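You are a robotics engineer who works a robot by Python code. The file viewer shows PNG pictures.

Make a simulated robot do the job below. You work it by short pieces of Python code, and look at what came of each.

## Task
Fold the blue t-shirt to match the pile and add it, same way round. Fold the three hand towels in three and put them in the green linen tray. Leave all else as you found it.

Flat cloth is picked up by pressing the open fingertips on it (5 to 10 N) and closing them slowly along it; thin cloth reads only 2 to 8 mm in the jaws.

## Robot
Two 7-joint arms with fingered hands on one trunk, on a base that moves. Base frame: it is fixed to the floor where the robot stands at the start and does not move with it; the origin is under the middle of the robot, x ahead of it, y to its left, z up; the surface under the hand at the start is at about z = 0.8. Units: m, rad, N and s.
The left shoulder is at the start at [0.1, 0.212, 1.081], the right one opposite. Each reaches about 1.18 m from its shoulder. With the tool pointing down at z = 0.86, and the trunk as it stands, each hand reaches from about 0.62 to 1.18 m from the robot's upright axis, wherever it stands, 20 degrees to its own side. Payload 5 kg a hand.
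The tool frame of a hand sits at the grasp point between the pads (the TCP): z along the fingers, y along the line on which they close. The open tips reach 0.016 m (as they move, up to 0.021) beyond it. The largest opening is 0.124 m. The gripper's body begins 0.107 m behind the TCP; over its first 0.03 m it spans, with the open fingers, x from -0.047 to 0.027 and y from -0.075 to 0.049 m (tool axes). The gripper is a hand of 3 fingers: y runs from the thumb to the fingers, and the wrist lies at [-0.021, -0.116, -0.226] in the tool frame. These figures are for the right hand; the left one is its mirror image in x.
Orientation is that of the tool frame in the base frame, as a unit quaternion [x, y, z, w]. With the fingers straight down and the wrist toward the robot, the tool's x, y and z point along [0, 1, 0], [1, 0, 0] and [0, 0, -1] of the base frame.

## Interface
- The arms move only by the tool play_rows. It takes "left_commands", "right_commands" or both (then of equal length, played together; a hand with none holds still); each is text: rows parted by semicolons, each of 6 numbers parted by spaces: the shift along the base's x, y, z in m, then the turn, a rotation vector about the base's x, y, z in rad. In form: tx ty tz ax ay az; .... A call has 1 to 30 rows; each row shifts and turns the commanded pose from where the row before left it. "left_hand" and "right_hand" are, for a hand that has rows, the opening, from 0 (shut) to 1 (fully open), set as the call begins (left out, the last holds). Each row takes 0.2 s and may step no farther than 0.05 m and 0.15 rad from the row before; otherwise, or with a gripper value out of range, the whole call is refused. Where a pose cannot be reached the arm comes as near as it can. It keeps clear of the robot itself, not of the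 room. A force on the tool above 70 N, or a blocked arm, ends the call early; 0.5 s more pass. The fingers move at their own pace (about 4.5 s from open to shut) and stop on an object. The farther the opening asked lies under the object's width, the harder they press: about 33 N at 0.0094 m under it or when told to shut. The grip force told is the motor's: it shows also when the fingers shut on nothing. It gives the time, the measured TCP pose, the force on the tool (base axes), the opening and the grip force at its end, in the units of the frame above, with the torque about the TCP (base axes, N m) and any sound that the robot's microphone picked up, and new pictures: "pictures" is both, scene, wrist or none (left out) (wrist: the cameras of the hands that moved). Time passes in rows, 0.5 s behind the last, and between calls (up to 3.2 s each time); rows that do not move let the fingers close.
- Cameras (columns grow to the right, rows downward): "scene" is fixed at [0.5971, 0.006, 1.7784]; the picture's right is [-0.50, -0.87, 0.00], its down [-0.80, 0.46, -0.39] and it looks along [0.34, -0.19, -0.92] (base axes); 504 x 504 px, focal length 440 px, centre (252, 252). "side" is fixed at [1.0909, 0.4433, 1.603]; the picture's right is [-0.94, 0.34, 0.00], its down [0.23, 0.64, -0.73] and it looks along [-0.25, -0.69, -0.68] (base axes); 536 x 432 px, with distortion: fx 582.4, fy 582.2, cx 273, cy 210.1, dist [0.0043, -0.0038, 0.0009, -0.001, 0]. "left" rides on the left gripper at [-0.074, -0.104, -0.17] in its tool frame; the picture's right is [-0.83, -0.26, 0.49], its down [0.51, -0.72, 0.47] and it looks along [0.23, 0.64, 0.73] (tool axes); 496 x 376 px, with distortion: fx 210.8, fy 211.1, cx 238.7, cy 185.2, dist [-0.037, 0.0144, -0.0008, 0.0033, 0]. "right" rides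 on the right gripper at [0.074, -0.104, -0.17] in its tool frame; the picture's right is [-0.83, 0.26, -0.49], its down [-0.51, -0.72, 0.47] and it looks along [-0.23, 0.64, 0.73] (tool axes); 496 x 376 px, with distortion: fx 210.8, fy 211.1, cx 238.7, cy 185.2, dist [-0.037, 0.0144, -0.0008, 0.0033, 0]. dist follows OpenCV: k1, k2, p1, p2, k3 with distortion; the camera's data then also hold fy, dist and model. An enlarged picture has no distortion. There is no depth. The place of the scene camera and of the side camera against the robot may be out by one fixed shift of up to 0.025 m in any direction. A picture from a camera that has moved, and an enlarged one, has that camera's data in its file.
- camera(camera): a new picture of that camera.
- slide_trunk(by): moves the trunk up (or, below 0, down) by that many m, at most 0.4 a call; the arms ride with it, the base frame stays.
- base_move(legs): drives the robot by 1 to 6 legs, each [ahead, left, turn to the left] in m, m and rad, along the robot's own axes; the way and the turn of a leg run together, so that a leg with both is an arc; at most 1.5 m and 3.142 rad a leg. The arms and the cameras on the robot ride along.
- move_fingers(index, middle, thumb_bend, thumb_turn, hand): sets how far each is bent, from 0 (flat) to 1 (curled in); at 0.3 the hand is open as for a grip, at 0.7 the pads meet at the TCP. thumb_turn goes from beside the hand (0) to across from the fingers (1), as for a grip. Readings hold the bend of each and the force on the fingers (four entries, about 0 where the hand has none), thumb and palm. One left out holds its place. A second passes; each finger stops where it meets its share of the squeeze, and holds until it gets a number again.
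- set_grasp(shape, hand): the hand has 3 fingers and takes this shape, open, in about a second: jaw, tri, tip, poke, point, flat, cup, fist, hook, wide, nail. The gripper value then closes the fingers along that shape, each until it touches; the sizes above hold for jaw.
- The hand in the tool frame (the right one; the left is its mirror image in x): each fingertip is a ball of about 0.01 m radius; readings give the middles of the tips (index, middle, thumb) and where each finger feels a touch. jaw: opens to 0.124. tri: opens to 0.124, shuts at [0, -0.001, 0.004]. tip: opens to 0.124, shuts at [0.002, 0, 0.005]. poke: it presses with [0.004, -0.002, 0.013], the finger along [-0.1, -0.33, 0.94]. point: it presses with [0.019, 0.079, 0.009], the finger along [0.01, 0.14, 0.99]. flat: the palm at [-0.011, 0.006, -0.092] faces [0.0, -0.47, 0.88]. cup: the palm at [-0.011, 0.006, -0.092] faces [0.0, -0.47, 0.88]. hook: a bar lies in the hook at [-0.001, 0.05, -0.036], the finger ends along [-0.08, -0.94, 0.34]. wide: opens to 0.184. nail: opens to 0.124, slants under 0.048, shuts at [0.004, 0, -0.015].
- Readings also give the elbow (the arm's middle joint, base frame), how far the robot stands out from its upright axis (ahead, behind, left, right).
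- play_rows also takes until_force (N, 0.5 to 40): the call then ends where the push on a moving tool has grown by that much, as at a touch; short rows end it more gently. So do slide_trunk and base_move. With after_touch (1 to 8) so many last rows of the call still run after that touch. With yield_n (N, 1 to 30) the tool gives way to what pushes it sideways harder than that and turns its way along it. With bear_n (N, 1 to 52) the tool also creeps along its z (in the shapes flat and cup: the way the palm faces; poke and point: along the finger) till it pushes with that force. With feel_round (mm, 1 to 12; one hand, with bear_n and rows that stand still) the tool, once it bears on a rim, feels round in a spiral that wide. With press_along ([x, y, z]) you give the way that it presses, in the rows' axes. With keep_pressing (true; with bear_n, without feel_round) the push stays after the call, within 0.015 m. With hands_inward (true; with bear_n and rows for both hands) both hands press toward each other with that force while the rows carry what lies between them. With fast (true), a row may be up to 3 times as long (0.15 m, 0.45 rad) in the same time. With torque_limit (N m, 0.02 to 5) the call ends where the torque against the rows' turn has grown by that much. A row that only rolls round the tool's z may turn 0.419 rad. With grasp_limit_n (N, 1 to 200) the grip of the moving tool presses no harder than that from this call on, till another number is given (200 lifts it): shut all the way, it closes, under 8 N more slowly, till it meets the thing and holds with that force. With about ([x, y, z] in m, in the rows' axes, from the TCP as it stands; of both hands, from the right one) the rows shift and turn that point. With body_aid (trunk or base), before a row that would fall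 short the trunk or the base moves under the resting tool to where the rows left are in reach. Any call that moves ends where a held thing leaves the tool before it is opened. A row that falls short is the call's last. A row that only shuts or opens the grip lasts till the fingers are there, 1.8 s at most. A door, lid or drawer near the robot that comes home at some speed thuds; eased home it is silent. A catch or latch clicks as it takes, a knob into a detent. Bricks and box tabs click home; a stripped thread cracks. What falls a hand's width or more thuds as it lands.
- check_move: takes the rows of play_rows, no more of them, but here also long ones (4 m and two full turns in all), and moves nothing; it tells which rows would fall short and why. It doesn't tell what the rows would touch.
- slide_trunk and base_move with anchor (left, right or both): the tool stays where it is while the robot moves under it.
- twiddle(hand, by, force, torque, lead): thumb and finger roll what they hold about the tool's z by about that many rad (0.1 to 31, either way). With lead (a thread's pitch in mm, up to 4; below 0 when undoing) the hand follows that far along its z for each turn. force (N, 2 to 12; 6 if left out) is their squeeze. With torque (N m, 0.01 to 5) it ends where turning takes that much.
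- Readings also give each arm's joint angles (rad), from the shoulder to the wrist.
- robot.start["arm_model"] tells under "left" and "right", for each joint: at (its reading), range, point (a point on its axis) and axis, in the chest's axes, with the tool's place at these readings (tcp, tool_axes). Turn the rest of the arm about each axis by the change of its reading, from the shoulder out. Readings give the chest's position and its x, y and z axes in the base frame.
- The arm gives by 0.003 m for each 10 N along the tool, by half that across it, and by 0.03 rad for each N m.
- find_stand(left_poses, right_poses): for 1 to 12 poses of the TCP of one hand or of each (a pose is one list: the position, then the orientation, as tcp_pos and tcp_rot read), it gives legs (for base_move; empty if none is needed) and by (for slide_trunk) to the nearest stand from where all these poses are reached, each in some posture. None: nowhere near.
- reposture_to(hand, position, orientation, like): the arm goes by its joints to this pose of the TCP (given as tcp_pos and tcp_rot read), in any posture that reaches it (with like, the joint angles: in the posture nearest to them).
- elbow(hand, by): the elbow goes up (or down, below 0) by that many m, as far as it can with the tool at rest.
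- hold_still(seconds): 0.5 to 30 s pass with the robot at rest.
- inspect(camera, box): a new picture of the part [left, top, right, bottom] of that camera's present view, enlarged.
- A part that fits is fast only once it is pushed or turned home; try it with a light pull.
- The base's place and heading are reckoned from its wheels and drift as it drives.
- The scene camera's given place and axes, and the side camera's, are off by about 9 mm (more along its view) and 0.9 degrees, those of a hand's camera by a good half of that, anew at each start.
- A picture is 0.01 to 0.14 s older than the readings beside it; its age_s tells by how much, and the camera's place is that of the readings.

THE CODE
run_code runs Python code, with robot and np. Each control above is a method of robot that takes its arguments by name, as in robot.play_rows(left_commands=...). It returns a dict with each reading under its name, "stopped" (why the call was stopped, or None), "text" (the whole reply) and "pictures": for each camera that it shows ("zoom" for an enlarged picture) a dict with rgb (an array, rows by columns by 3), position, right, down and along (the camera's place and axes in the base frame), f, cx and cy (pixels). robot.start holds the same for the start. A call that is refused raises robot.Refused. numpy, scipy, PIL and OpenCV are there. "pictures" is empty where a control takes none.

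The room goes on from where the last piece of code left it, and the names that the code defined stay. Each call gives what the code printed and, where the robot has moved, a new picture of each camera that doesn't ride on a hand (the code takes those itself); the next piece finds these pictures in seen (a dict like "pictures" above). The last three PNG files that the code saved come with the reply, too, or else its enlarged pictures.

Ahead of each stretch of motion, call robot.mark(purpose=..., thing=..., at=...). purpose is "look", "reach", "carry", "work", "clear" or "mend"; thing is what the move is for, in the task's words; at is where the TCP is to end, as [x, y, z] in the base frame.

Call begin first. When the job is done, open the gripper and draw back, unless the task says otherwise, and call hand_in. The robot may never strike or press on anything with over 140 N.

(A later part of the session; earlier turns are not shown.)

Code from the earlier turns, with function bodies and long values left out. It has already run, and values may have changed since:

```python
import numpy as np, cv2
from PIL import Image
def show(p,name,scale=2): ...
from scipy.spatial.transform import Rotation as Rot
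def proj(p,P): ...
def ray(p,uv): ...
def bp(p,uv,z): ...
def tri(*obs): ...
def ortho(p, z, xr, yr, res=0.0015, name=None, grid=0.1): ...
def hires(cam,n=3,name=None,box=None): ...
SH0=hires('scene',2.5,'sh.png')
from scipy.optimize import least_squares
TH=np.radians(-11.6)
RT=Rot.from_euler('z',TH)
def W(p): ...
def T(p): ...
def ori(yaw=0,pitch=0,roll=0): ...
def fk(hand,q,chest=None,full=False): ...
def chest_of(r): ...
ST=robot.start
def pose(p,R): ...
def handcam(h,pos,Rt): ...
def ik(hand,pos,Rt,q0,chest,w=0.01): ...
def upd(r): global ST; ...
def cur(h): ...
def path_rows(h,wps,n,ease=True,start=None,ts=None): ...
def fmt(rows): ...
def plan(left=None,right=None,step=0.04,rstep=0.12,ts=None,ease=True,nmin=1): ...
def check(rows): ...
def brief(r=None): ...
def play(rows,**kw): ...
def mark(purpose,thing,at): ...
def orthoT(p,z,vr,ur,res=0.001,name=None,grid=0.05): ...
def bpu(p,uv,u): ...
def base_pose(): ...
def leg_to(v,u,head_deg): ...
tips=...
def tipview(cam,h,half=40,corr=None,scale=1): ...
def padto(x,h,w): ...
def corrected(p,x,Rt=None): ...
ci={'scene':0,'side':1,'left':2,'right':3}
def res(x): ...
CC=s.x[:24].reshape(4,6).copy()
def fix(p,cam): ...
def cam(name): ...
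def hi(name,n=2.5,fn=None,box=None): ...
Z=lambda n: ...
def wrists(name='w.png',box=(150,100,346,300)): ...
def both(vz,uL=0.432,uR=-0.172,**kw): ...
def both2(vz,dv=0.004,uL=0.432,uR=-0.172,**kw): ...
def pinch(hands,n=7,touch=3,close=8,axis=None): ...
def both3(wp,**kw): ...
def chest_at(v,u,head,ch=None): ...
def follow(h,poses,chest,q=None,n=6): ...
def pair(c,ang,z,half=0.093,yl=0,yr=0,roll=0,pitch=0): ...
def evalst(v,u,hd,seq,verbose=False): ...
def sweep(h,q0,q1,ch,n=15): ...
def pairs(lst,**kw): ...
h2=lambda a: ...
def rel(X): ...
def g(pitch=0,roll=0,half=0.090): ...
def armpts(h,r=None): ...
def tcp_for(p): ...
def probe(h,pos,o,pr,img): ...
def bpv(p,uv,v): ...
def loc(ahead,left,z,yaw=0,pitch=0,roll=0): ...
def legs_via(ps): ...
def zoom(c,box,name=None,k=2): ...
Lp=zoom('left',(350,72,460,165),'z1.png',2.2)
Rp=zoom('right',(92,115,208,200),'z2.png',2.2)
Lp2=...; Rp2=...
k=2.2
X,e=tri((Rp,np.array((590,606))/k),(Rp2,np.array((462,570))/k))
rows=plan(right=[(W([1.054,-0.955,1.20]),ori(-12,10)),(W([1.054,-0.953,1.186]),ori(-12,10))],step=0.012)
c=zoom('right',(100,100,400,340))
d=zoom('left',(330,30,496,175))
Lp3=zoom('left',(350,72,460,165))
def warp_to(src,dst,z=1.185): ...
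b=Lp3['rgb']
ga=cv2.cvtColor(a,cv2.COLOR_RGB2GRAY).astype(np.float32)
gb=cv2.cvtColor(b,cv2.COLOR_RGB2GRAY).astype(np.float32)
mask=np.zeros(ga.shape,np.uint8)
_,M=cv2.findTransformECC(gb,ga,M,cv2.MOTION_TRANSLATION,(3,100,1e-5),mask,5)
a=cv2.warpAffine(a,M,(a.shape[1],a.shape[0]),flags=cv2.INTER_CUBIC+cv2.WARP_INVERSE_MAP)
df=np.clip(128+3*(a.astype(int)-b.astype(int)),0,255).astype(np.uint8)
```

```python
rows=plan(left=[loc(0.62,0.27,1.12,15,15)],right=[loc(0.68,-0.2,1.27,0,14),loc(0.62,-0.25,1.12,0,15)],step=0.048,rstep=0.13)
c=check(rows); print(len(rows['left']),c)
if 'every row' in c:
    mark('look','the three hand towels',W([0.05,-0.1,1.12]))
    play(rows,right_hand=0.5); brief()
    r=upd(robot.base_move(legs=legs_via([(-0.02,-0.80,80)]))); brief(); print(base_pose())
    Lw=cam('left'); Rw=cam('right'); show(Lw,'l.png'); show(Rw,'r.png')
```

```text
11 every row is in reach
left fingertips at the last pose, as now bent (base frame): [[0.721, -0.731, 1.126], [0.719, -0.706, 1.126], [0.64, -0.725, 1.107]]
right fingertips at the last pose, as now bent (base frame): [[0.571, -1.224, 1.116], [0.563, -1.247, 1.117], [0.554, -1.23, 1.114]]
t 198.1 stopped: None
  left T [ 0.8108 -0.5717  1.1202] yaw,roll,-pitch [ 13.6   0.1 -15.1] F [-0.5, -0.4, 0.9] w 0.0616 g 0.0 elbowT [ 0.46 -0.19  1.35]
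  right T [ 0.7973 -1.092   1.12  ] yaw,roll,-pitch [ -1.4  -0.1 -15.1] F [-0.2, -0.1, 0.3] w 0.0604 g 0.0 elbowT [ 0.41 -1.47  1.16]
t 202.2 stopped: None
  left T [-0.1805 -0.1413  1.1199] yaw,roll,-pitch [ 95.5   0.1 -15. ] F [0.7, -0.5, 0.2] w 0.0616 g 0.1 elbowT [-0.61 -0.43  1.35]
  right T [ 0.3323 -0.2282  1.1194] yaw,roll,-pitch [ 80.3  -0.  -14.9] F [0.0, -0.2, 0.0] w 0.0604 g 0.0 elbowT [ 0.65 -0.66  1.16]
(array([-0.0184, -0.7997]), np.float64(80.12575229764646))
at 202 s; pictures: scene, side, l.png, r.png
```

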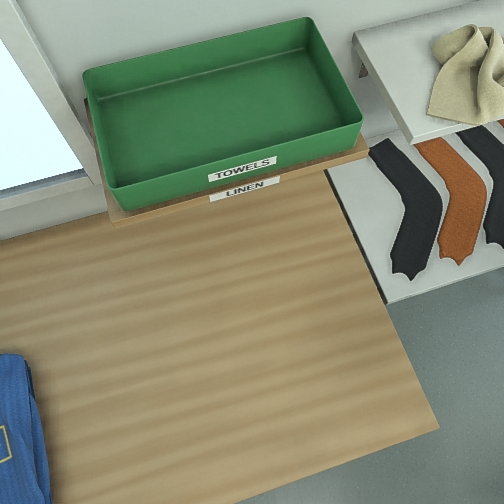

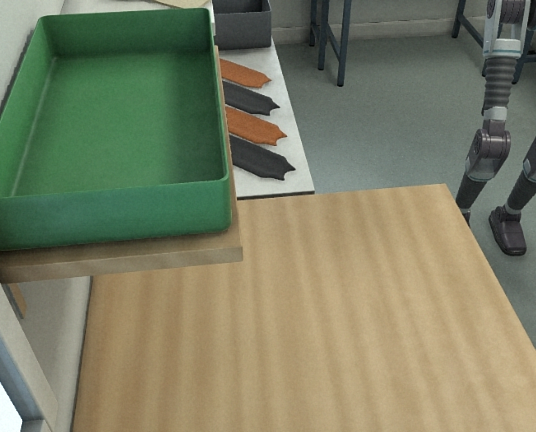

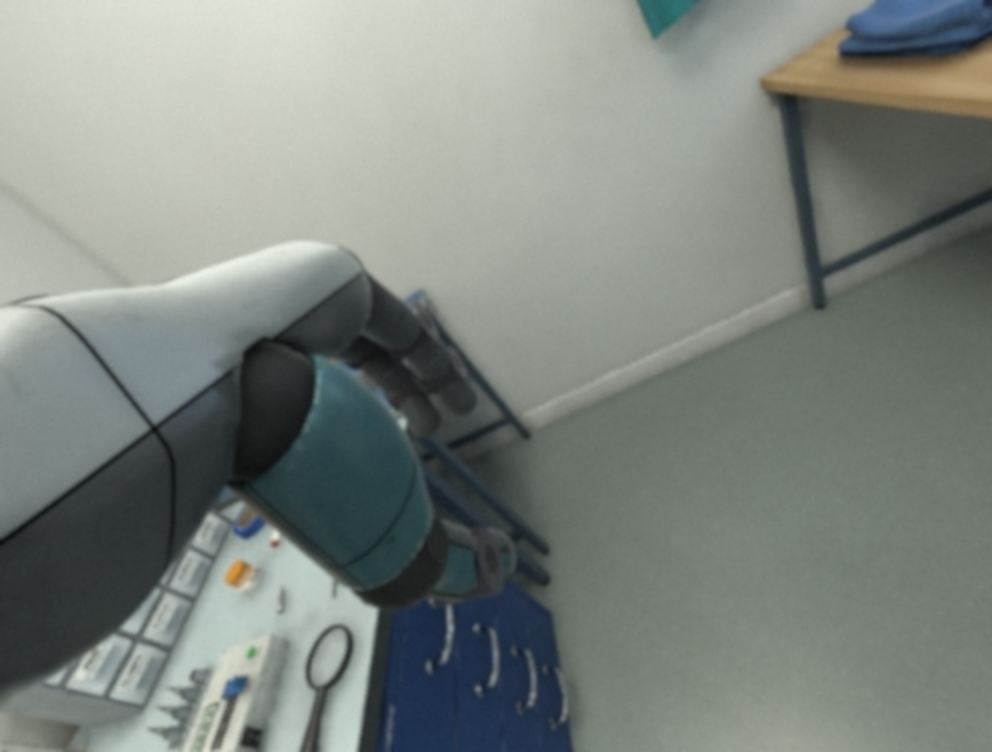

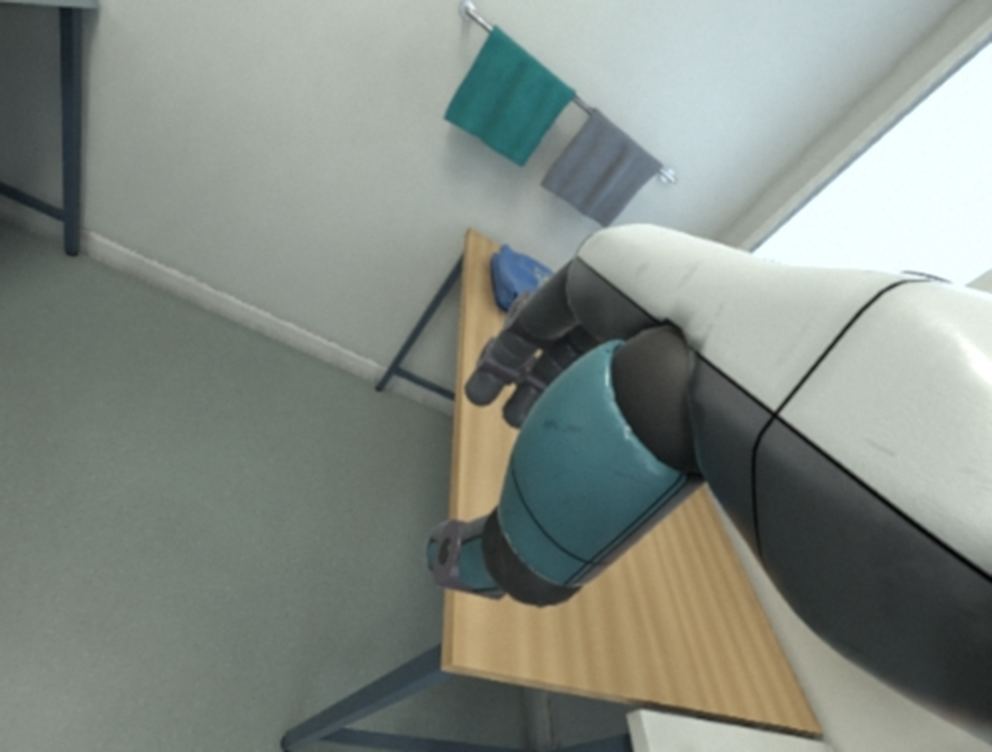

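```python
L12,R12=Lw,Rw
Sb=hi('scene',2.5,None,box=[380,0,504,200])
rows=plan(left=[loc(0.62,0.25,1.30,0,22)],right=[loc(0.62,-0.25,1.30,0,22)],step=0.048,rstep=0.13)
play(rows)
r=upd(robot.base_move(legs=legs_via([(0.0,-0.80,143)]))); brief(); print(base_pose())
Lw=cam('left'); Rw=cam('right'); show(Lw,'l.png'); show(Rw,'r.png')
```

```text
t 207.8 stopped: None
  left T [-0.6474 -0.6318  1.3   ] yaw,roll,-pitch [143.5   0.1 -22.1] F [0.7, 0.0, 0.4] w 0.0616 g 0.2 elbowT [-0.57 -1.2   1.39]
  right T [-0.3515 -0.2295  1.3008] yaw,roll,-pitch [143.9  -0.2 -22.2] F [0.4, -0.1, 0.1] w 0.0604 g 0.0 elbowT [ 0.11 -0.12  1.21]
(array([-0.0049, -0.7986]), np.float64(143.95325067522015))
at 208 s; pictures: scene, side, l.png, r.png
```

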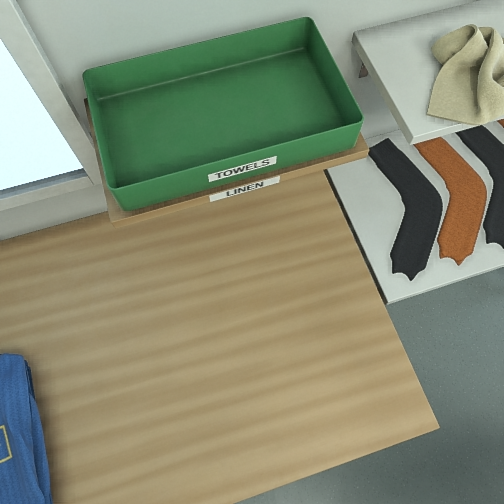

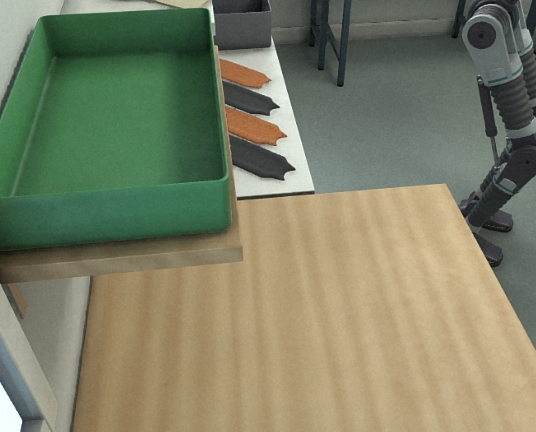

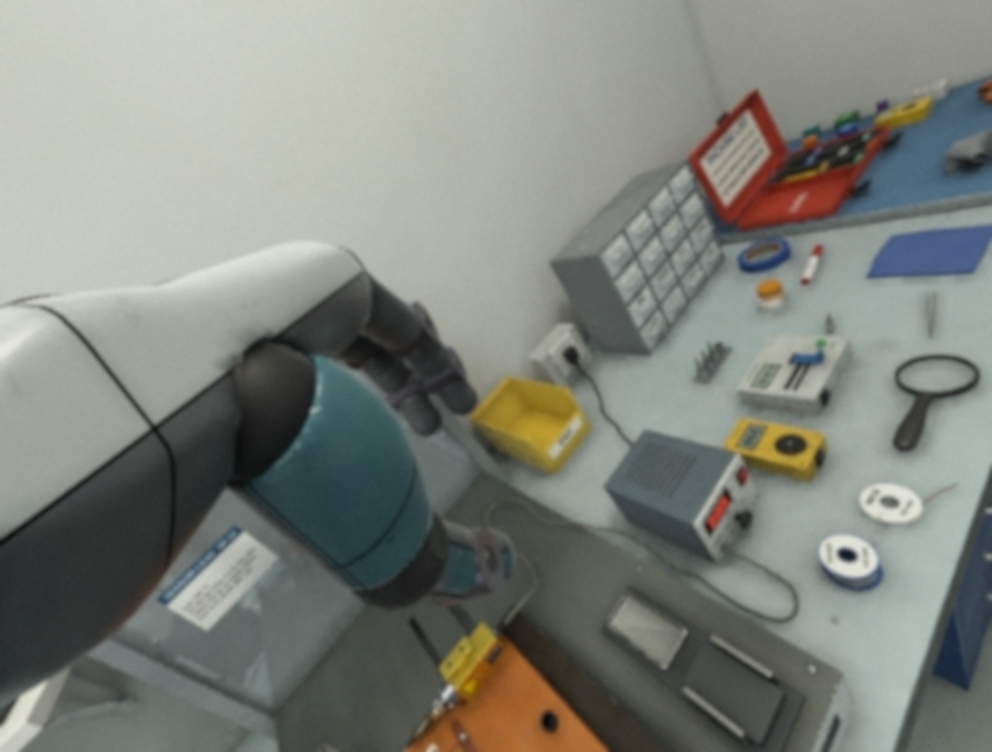

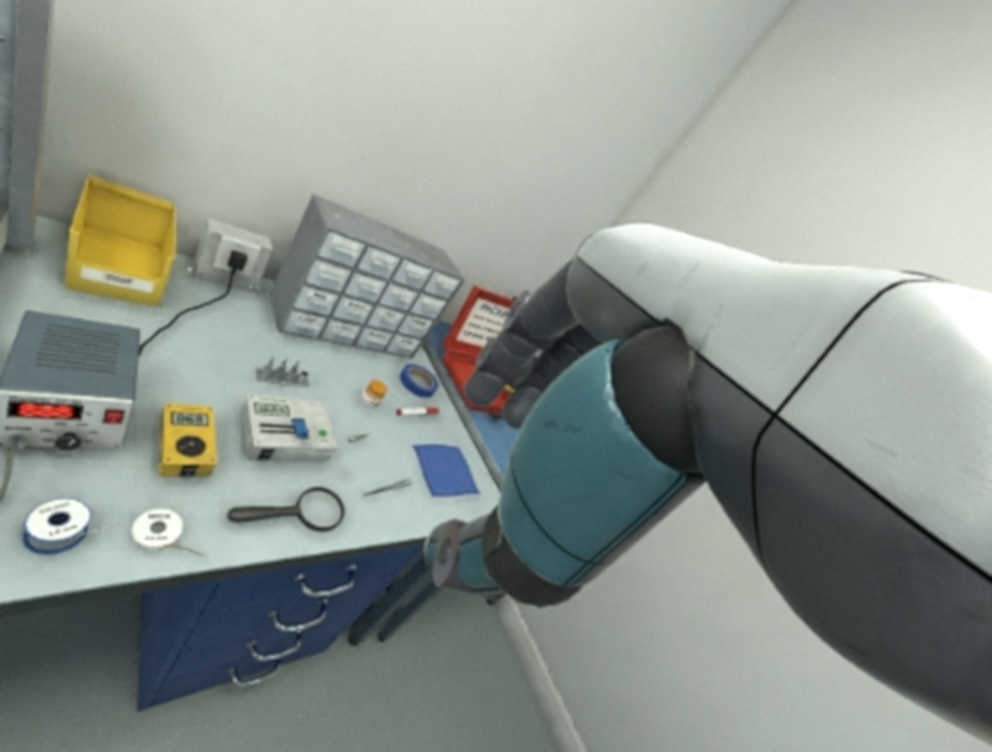

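```python
zoom('right',(60,270,250,370),'z1.png',1.6)
r=upd(robot.base_move(legs=legs_via([(0.0,-0.95,222)]))); brief(); print(base_pose())
Lw=cam('left'); Rw=cam('right'); show(Lw,'l.png'); show(Rw,'r.png')
```

```text
t 211.4 stopped: None
  left T [-0.3105 -1.54    1.2997] yaw,roll,-pitch [-140.    -0.2  -22.2] F [0.0, 0.5, 0.7] w 0.0616 g 0.0 elbowT [ 0.26 -1.59  1.39]
  right T [-0.6324 -1.1583  1.3011] yaw,roll,-pitch [-139.6   -0.4  -22.2] F [0.0, 0.2, 0.2] w 0.0604 g 0.0 elbowT [-0.63 -0.68  1.21]
(array([ 0.0017, -0.9491]), np.float64(-139.71815369405041))
at 211 s; pictures: scene, side, z1.png, l.png, r.png
```

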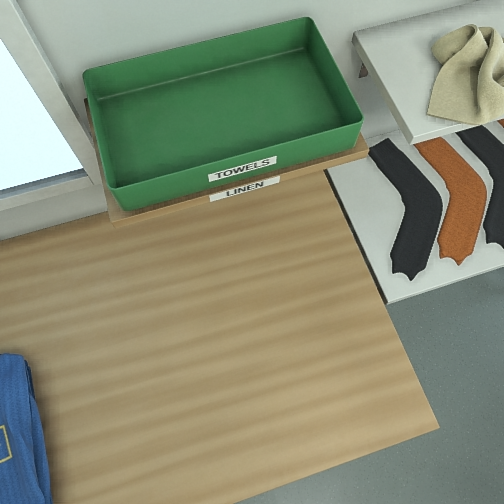

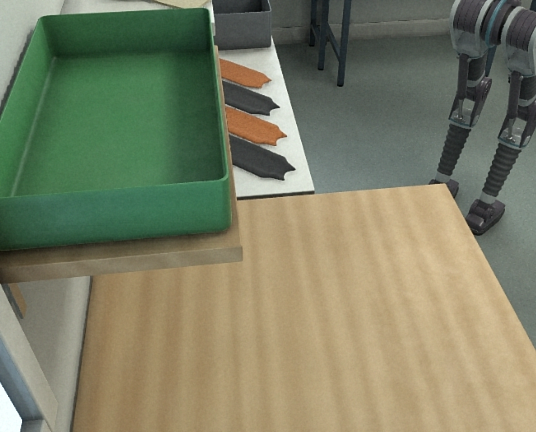

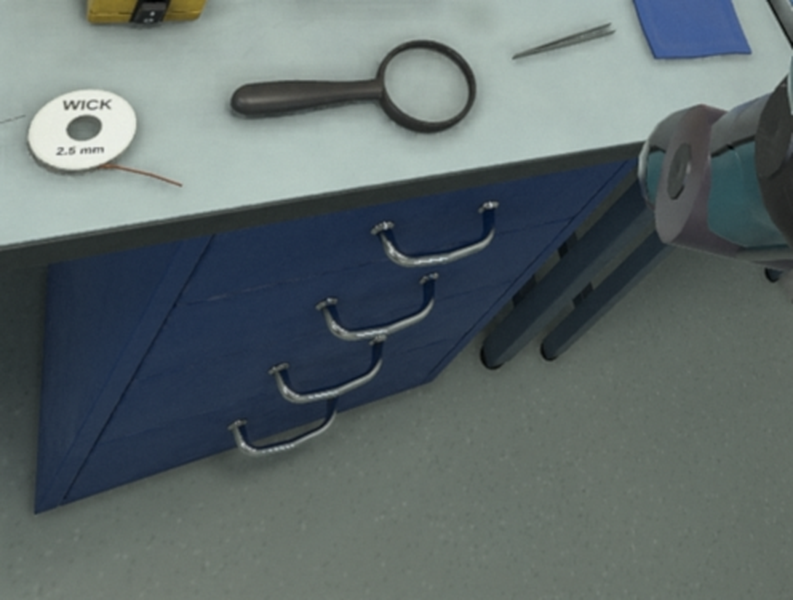

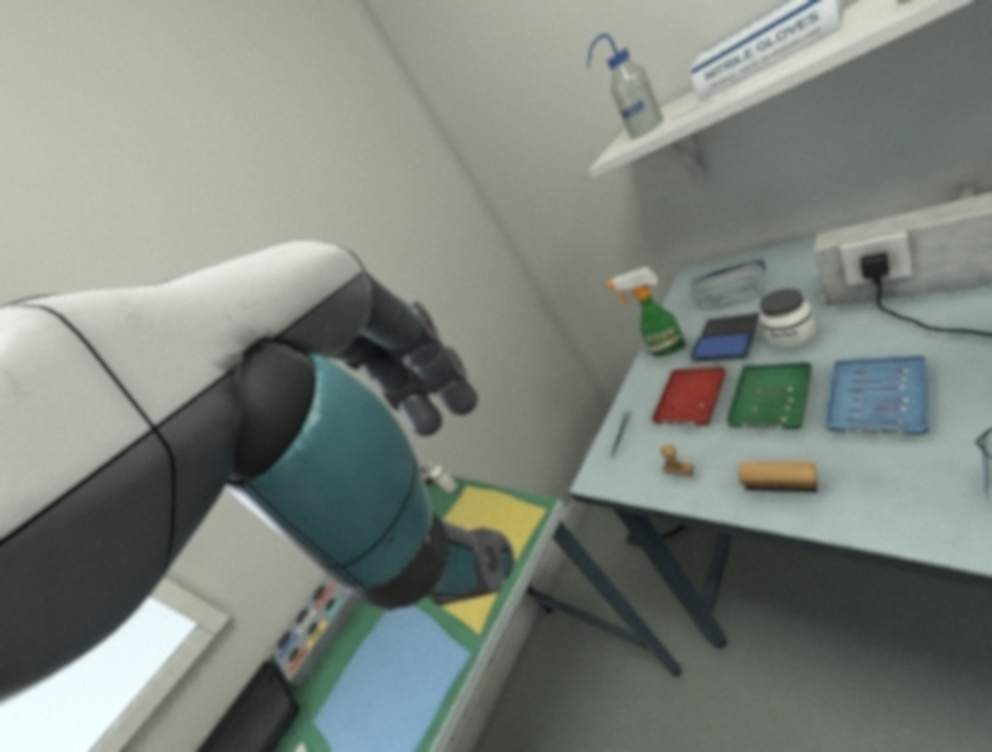

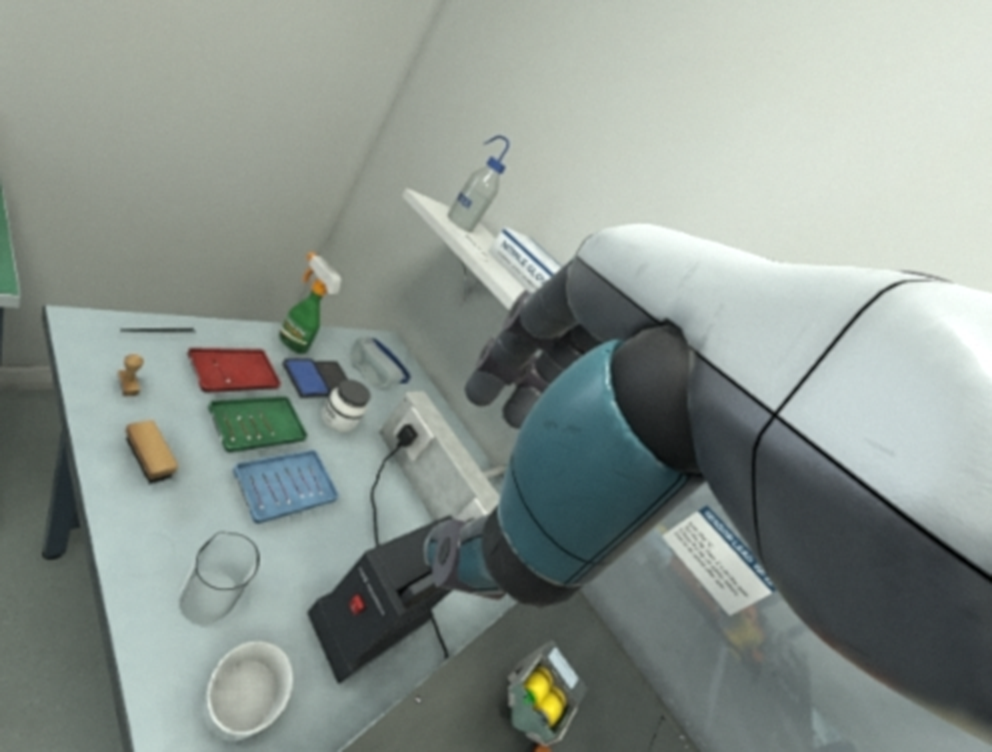

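```python
mark('reach','the beige hand towel',W([1.0,-0.33,1.20]))
r=upd(robot.base_move(legs=legs_via([(0.08,-0.72,-70),(0.14,-0.52,0)]))); brief(); print(base_pose())
Lw=cam('left'); Rw=cam('right'); show(Lw,'l.png'); show(Rw,'r.png')
za,a=tipview('scene','left',45,fix); Image.fromarray(a).save('t.png')
```

```text
t 217.9 stopped: None
  left T [ 0.784  -0.3106  1.2996] yaw,roll,-pitch [ -3.5  -0.  -22. ] F [-0.4, -0.4, 0.7] w 0.0616 g 0.0 elbowT [0.41 0.12 1.39]
  right T [ 0.7542 -0.8089  1.3003] yaw,roll,-pitch [ -3.3  -0.2 -22.2] F [-0.4, -0.2, -0.1] w 0.0604 g 0.0 elbowT [ 0.42 -1.15  1.21]
(array([ 0.1526, -0.5206]), np.float64(-3.1823111143752394))
at 218 s; pictures: scene, side, l.png, r.png, t.png
```

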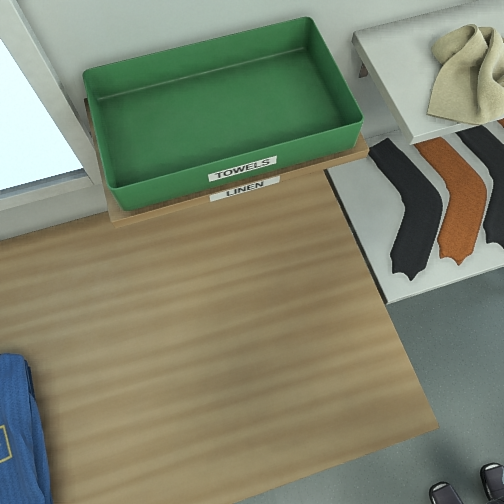

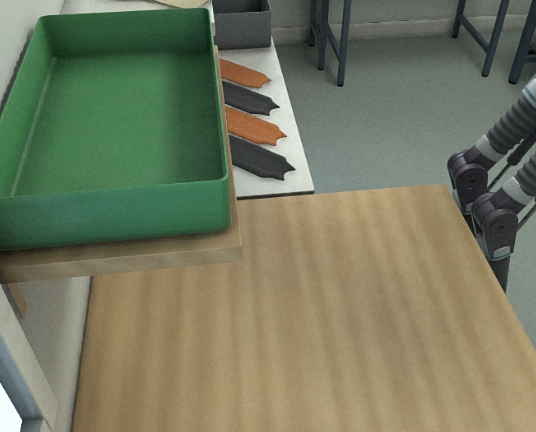

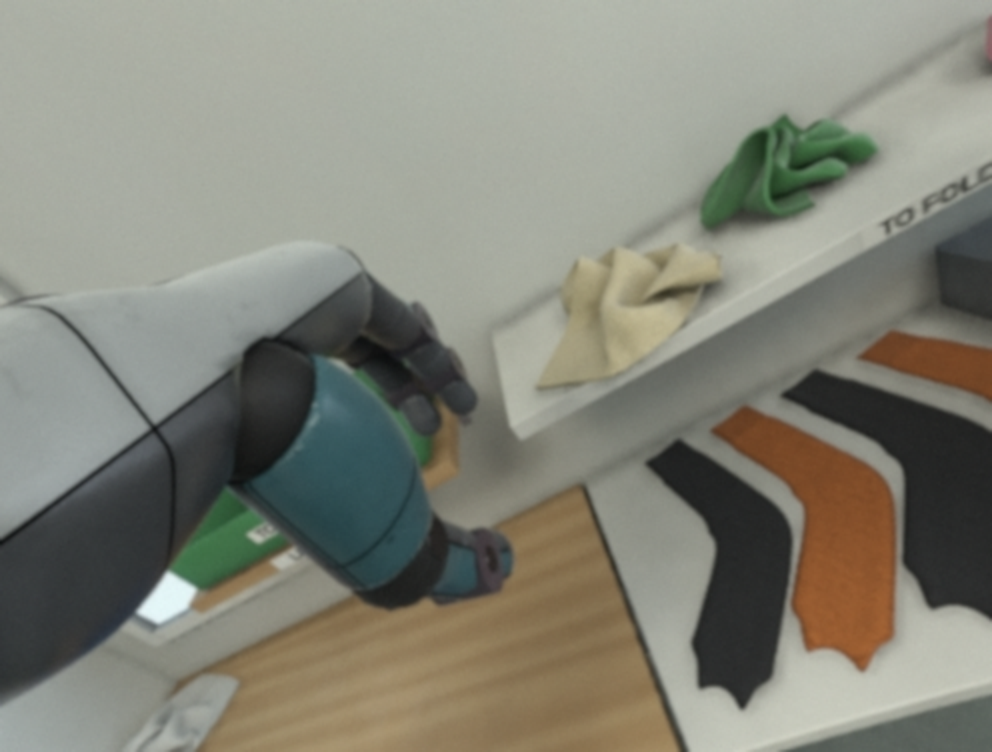

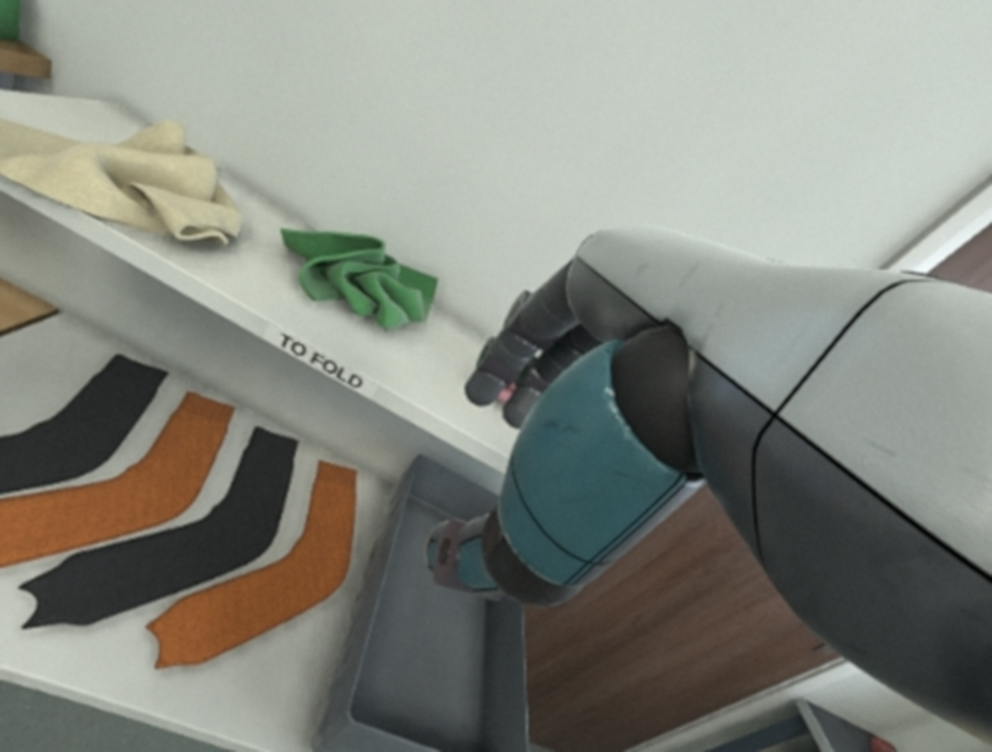

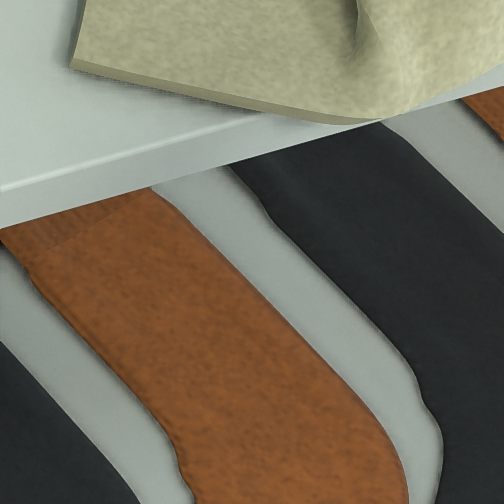

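```python
TH0=np.radians(-11.6); RT0=Rot.from_euler('z',TH0); OFF=np.zeros(3)
def W(p): return RT.apply(np.asarray(p,float))+OFF
def T(p): return RT.inv().apply(np.asarray(p,float)-OFF)
def Wd(d): return RT.apply(np.asarray(d,float))
def Td(d): return RT.inv().apply(np.asarray(d,float))
def fix(p,cam):
    if cam in('scene','side'):
        q=corrected(p,CC[ci[cam]]); q['position']=W(RT0.inv().apply(q['position']))
        for k in('right','down','along'): q[k]=Wd(RT0.inv().apply(q[k]))
        return q
    return corrected(p,CC[ci[cam]],cur(cam)[1])
def orthoT(p,z,vr,ur,res=0.001,name=None,grid=0.05):
    q=dict(p); q['position']=T(p['position'])
    for k in('right','down','along'): q[k]=Td(p[k])
    return ortho(q,z,vr,ur,res,name,grid)
def bpu(p,uv,u):
    o,d=ray(p,uv); o=T(o); d=Td(d); return o+d*(u-o[1])/d[1]
def bpv(p,uv,v):
    o,d=ray(p,uv); o=T(o); d=Td(d); return o+d*(v-o[0])/d[0]
def register(obs,prior=True):
    """obs: (picture, uv, table point)"""
    global TH,RT,OFF
    c=np.array(ST['robot x, y, heading'][:2]+[0.]); ct=T(c)
    def mk(x):
        Rn=Rot.from_euler('z',TH+x[0]); return Rn,c+np.array([x[1],x[2],0])-Rn.apply(ct)
    def f(x):
        Rn,off=mk(x); out=[]
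        for p,uv,P in obs:
            X=Rn.apply(P)+off; out+=list((proj(p,X)-uv)/p['f']*((X-p['position'])@p['along'])/0.004)
        return np.r_[out,x[0]/0.04,x[1]/0.04,x[2]/0.04]
    s=least_squares(f,np.zeros(3),loss='soft_l1'); print('reg',np.degrees(s.x[0]).round(2),s.x[1:],'res mm',(f(s.x)[:-3]*4).round(0))
    RT,OFF=mk(s.x); TH=TH+s.x[0]
Sx=fix(SH0,'scene')
LM={'wshelf FL':np.array([0.946,-0.266,1.163]),'lshelf FR':np.array([0.946,-0.183,1.163]),'lshelf FL':np.array([0.951,0.252,1.164]),'table BR':np.array([1.195,-0.226,0.80]),'table FR':np.array([0.484,-0.224,0.80]),'wtable FL':np.array([0.761,-0.239,0.797]),
'sock1 toe':T(bp(Sx,(1027,701),0.80)),'sock2 toe':T(bp(Sx,(1146,663),0.80)),'sock1 cuff':T(bp(Sx,(971,346),0.80)),'beige':T(bp(Sx,(1068,287),1.17))}
print(LM)
Lz=zoom('left',(240,105,400,226),'z1.png',2.2)
register([(Lw,h2((517,427)),LM['wshelf FL']),(Lw,h2((583,485)),LM['table BR']),(Lw,h2((743,709)),LM['sock1 toe']),(Lw,h2((864,671)),LM['sock2 toe']),(Lw,h2((680,440)),LM['sock1 cuff']),(Rw,h2((167,372)),LM['sock1 cuff']),(Rw,h2((51,60)),LM['lshelf FR']),(Rw,h2((58,311)),LM['table BR'])])
brief(); print(base_pose(),T(bp(Lw,h2((537,387)),1.168)))
```

```text
{'wshelf FL': array([ 0.946, -0.266,  1.163]), 'lshelf FR': array([ 0.946, -0.183,  1.163]), 'lshelf FL': array([0.951, 0.252, 1.164]), 'table BR': array([ 1.195, -0.226,  0.8  ]), 'table FR': array([ 0.484, -0.224,  0.8  ]), 'wtable FL': array([ 0.761, -0.239,  0.797]), 'sock1 toe': array([ 0.7909, -0.3115,  0.8   ]), 'sock2 toe': array([ 0.7895, -0.4344,  0.8   ]), 'sock1 cuff': array([ 1.1735, -0.4345,  0.8   ]), 'beige': array([ 0.974 , -0.3011,  1.17  ])}
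reg -3.98 [0.0223 0.0087] res mm [   3.   -5.   -8.  -16.    1.   -5.    1.   -2.    9.  -11.    3.   12. -295.  -64.   -1.   -4.]
t 217.9 stopped: None
  left T [ 0.7488 -0.2817  1.2996] yaw,roll,-pitch [  0.5  -0.  -22. ] F [-0.4, -0.4, 0.7] w 0.0616 g 0.0 elbowT [0.34 0.12 1.39]
  right T [ 0.7537 -0.7809  1.3003] yaw,roll,-pitch [  0.6  -0.2 -22.2] F [-0.4, -0.2, -0.1] w 0.0604 g 0.0 elbowT [ 0.45 -1.15  1.21]
(array([ 0.1335, -0.5351]), np.float64(0.7930630848822217)) [ 0.9799 -0.2961  1.168 ]
at 218 s; pictures: z1.png
```

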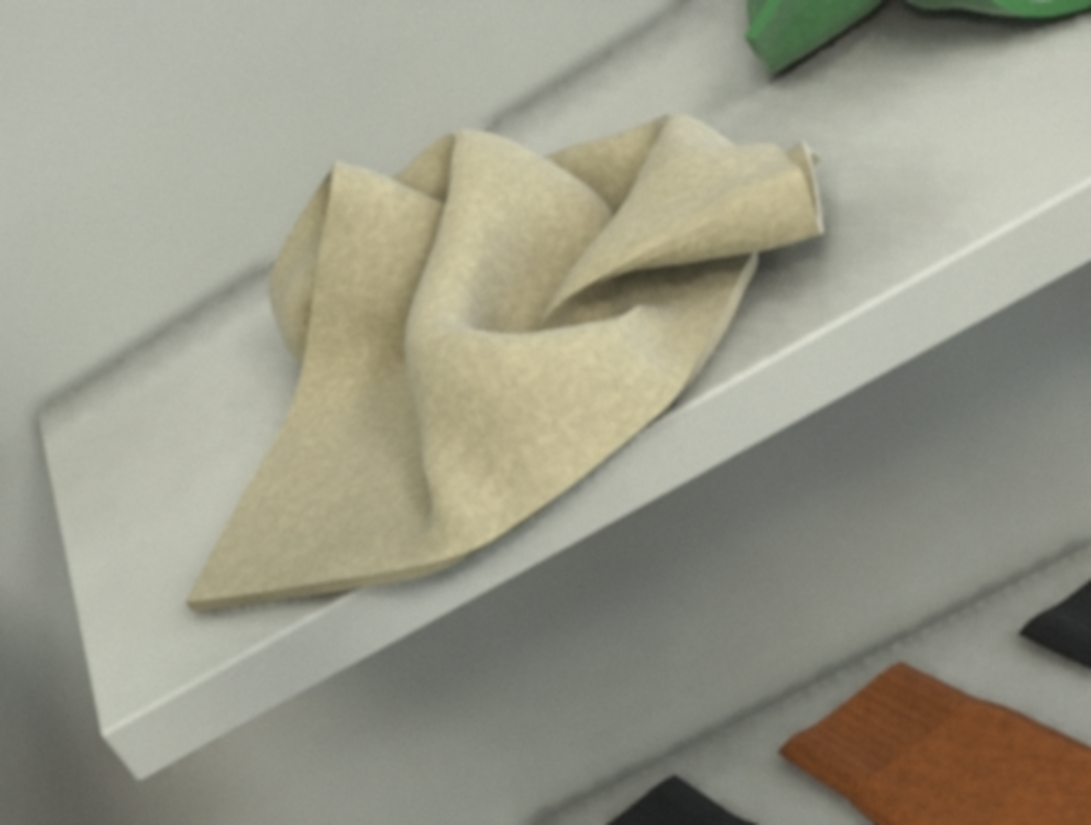

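```python
print(brief())
a=cam('left'); show(a,'l.png',2)
b=cam('right'); show(b,'r.png',2)
s=cam('scene'); show(s,'s.png',2)
```

```text
t 217.9 stopped: None
  left T [ 0.7488 -0.2817  1.2996] yaw,roll,-pitch [  0.5  -0.  -22. ] F [-0.4, -0.4, 0.7] w 0.0616 g 0.0 elbowT [0.34 0.12 1.39]
  right T [ 0.7537 -0.7809  1.3003] yaw,roll,-pitch [  0.6  -0.2 -22.2] F [-0.4, -0.2, -0.1] w 0.0604 g 0.0 elbowT [ 0.45 -1.15  1.21]
None
at 218 s; pictures: l.png, r.png, s.png
```

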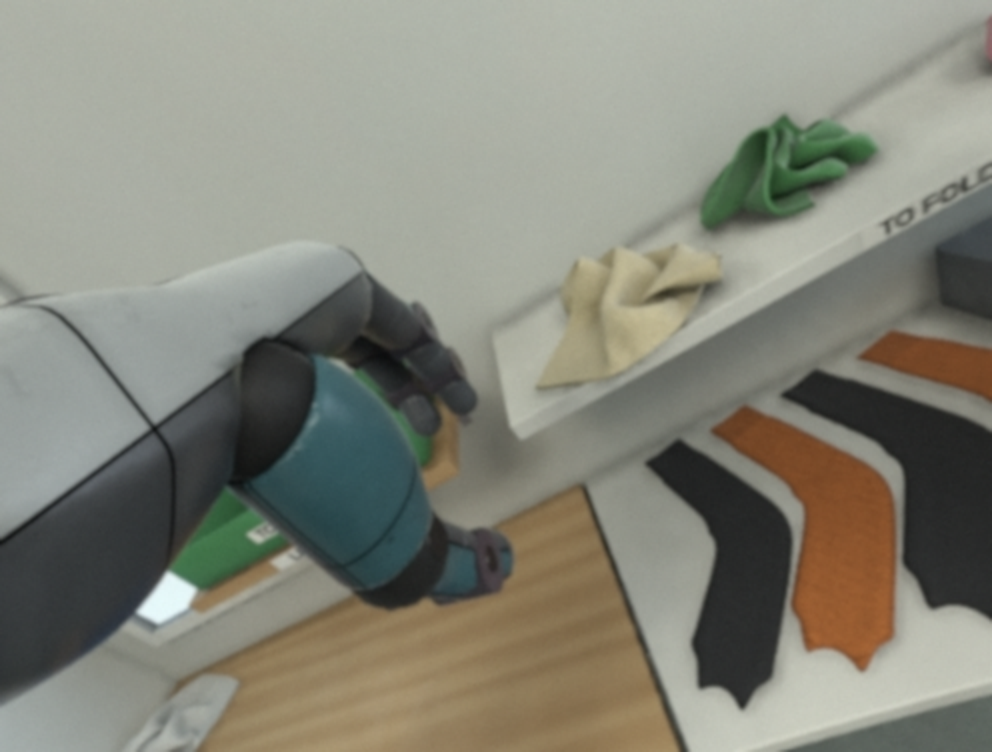

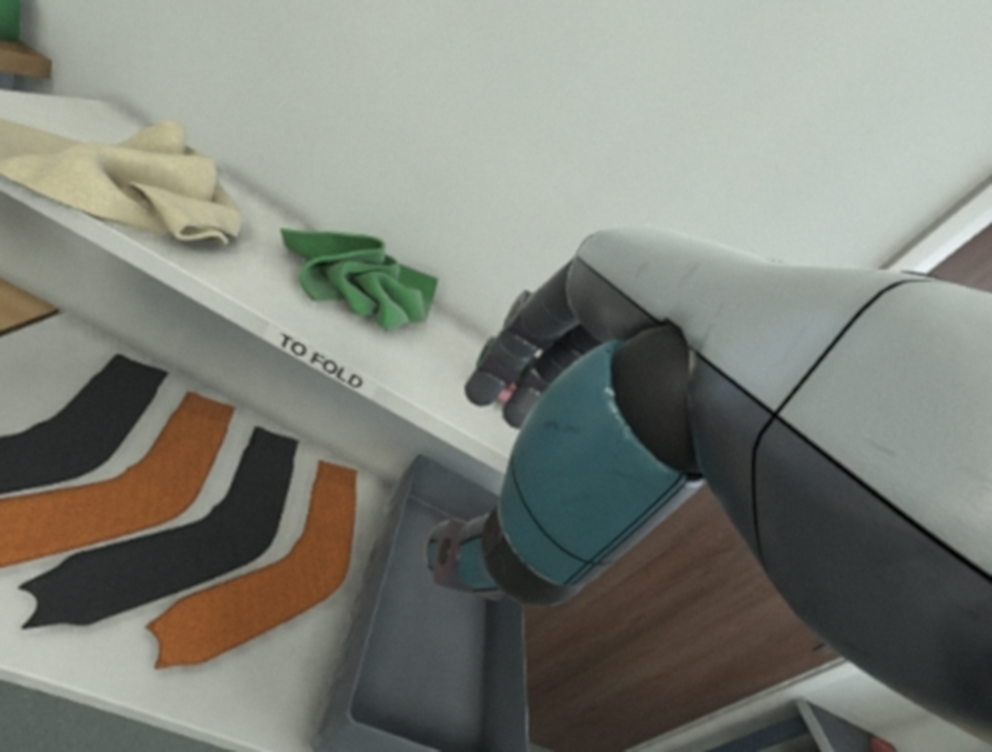

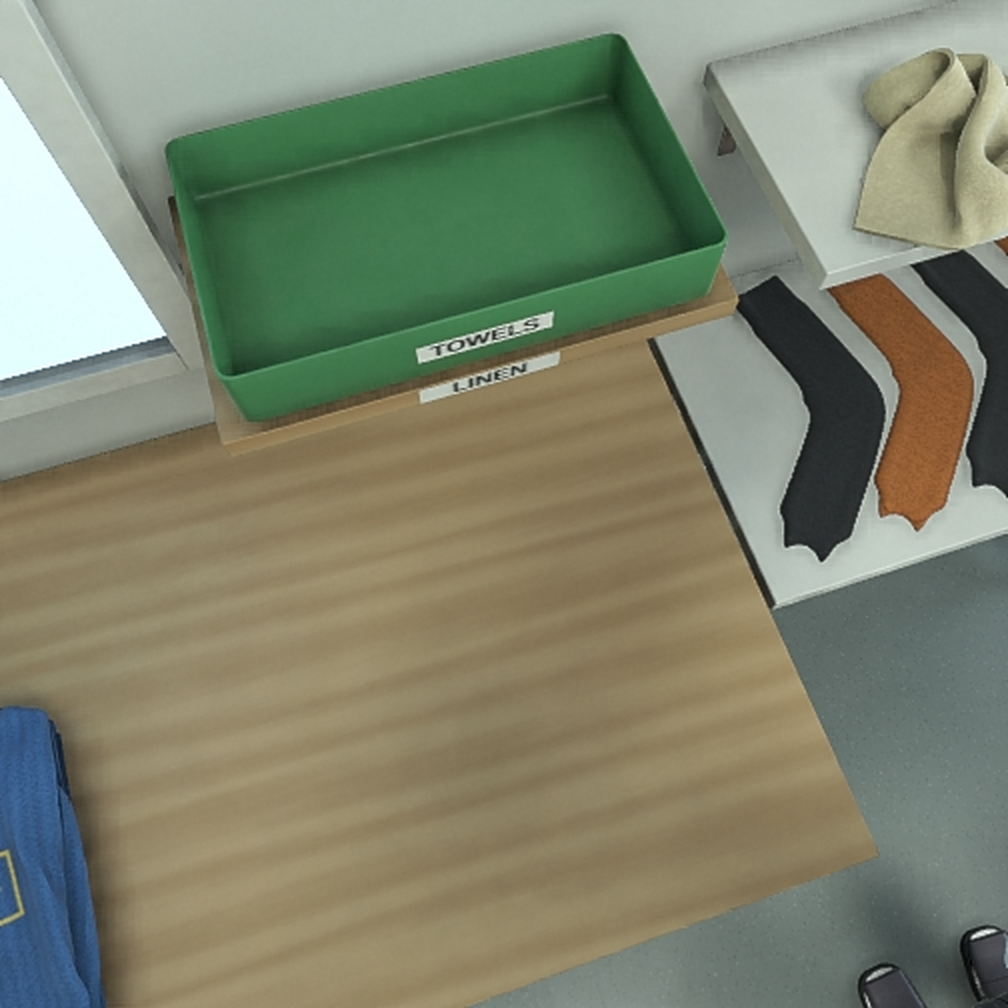

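```python
S1=hi('scene',2.5,'s.png')
o=orthoT(S1,1.168,(0.90,1.22),(-0.50,-0.20),res=0.0005,name='o1.png')
L1=hi('left',2.5,'l.png')
o=orthoT(L1,1.168,(0.90,1.22),(-0.75,-0.20),res=0.0007,name='o2.png')
```

```text
at 218 s; pictures: o1.png, l.png, o2.png
```

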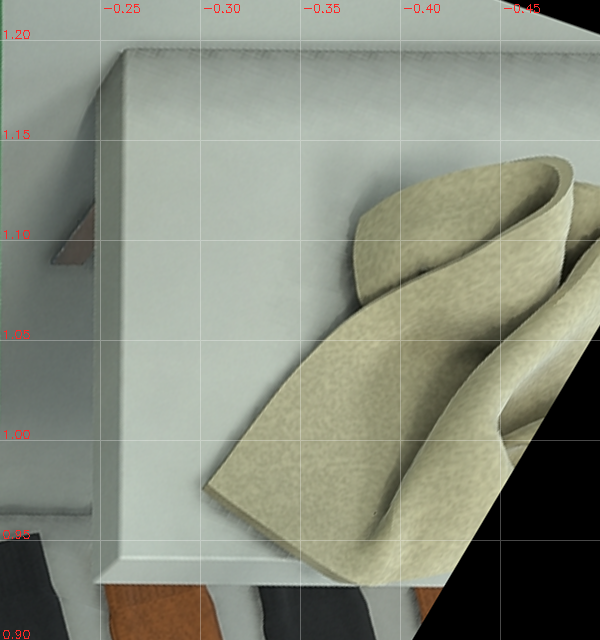

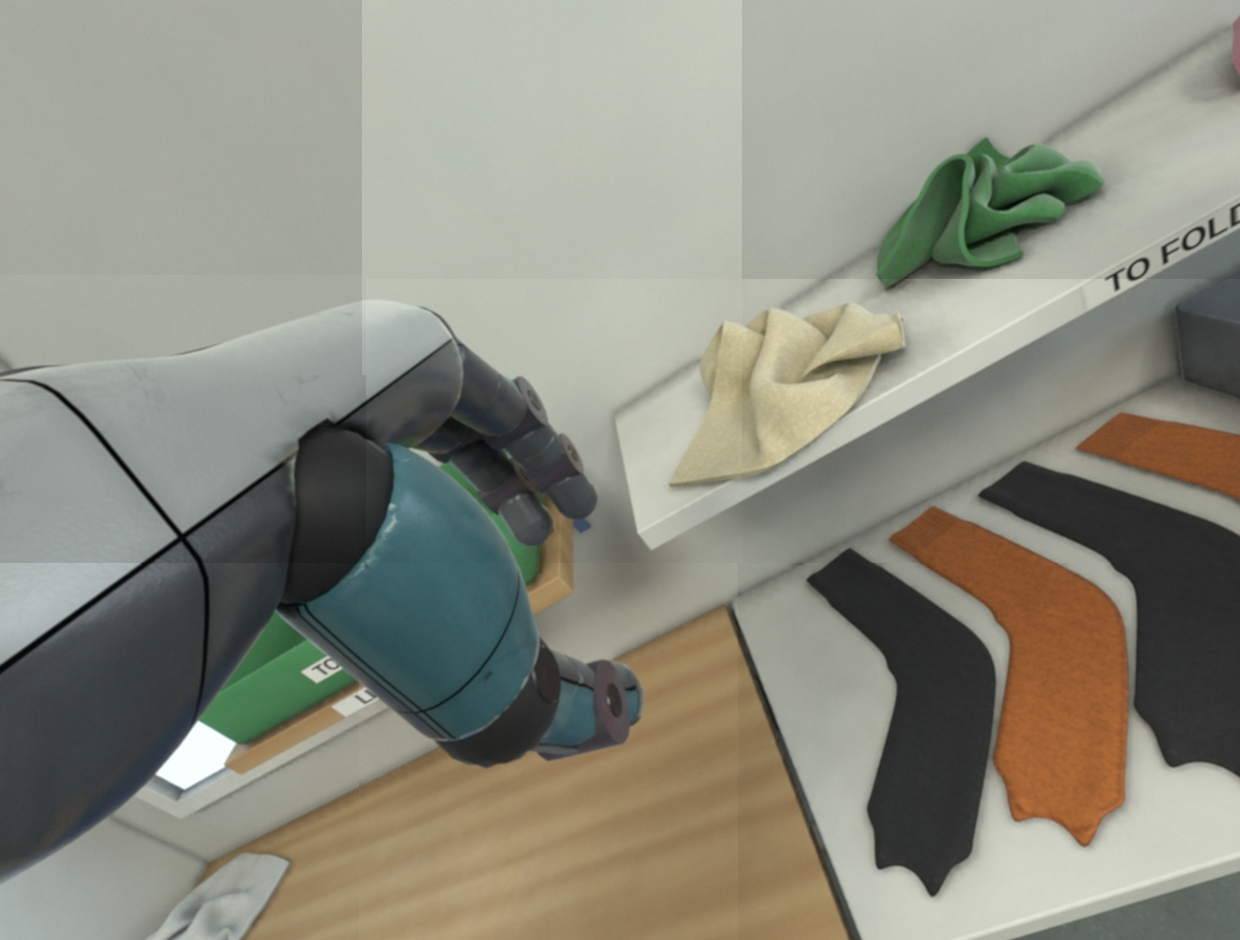

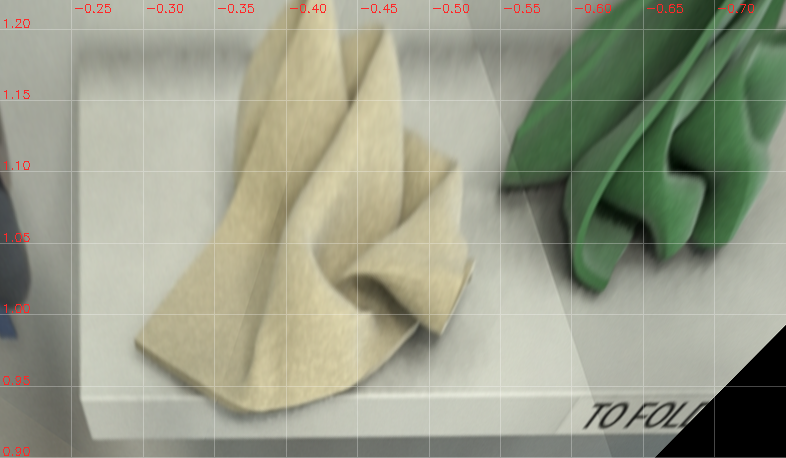

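```python
rows=plan(left=[(np.array([0.93,-0.335,1.275]),ori(0,6)),(np.array([0.993,-0.345,1.215]),ori(0,0))])
print(check(rows))
```

```text
every row is in reach
left fingertips at the last pose, as now bent (base frame): [[1.03, -0.363, 1.21], [1.035, -0.339, 1.21], [0.952, -0.332, 1.212]]
at 218 s; pictures: scene, side
```

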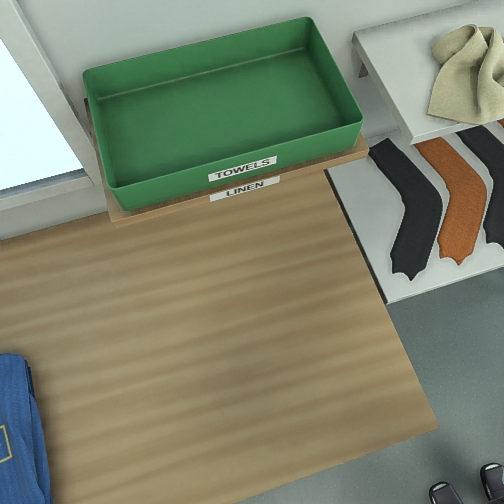

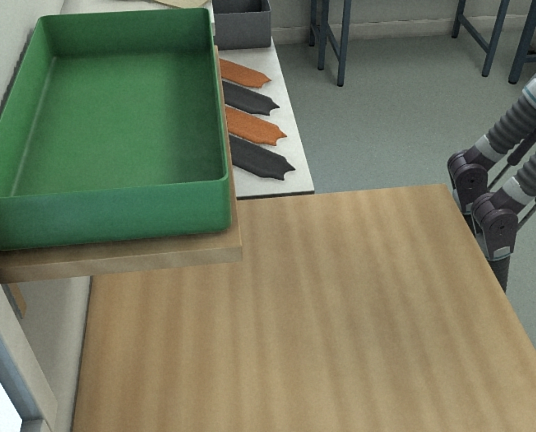

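```python
mark('reach','beige hand towel',np.array([0.995,-0.345,1.19]))
rows=plan(left=[(np.array([0.93,-0.335,1.275]),ori(0,6)),(np.array([0.995,-0.345,1.215]),ori(0,0))])
r=play(rows); brief()
z,im=tipview('scene','left',45,fix)
from PIL import Image
Image.fromarray(im).save('t1.png')
L2=hi('left',2.5,'l.png')
```

```text
t 221.2 stopped: None
  left T [ 0.996  -0.0898  1.2149] yaw,roll,-pitch [-0.1  0.   0. ] F [-0.6, 0.3, 1.2] w 0.0623 g 0.1 elbowT [0.46 0.06 1.38]
  right T [ 0.7529 -0.779   1.3007] yaw,roll,-pitch [  0.8  -0.2 -22.1] F [-0.1, -0.1, 0.2] w 0.0604 g 0.1 elbowT [ 0.45 -1.15  1.21]
at 221 s; pictures: scene, side, t1.png, l.png
```

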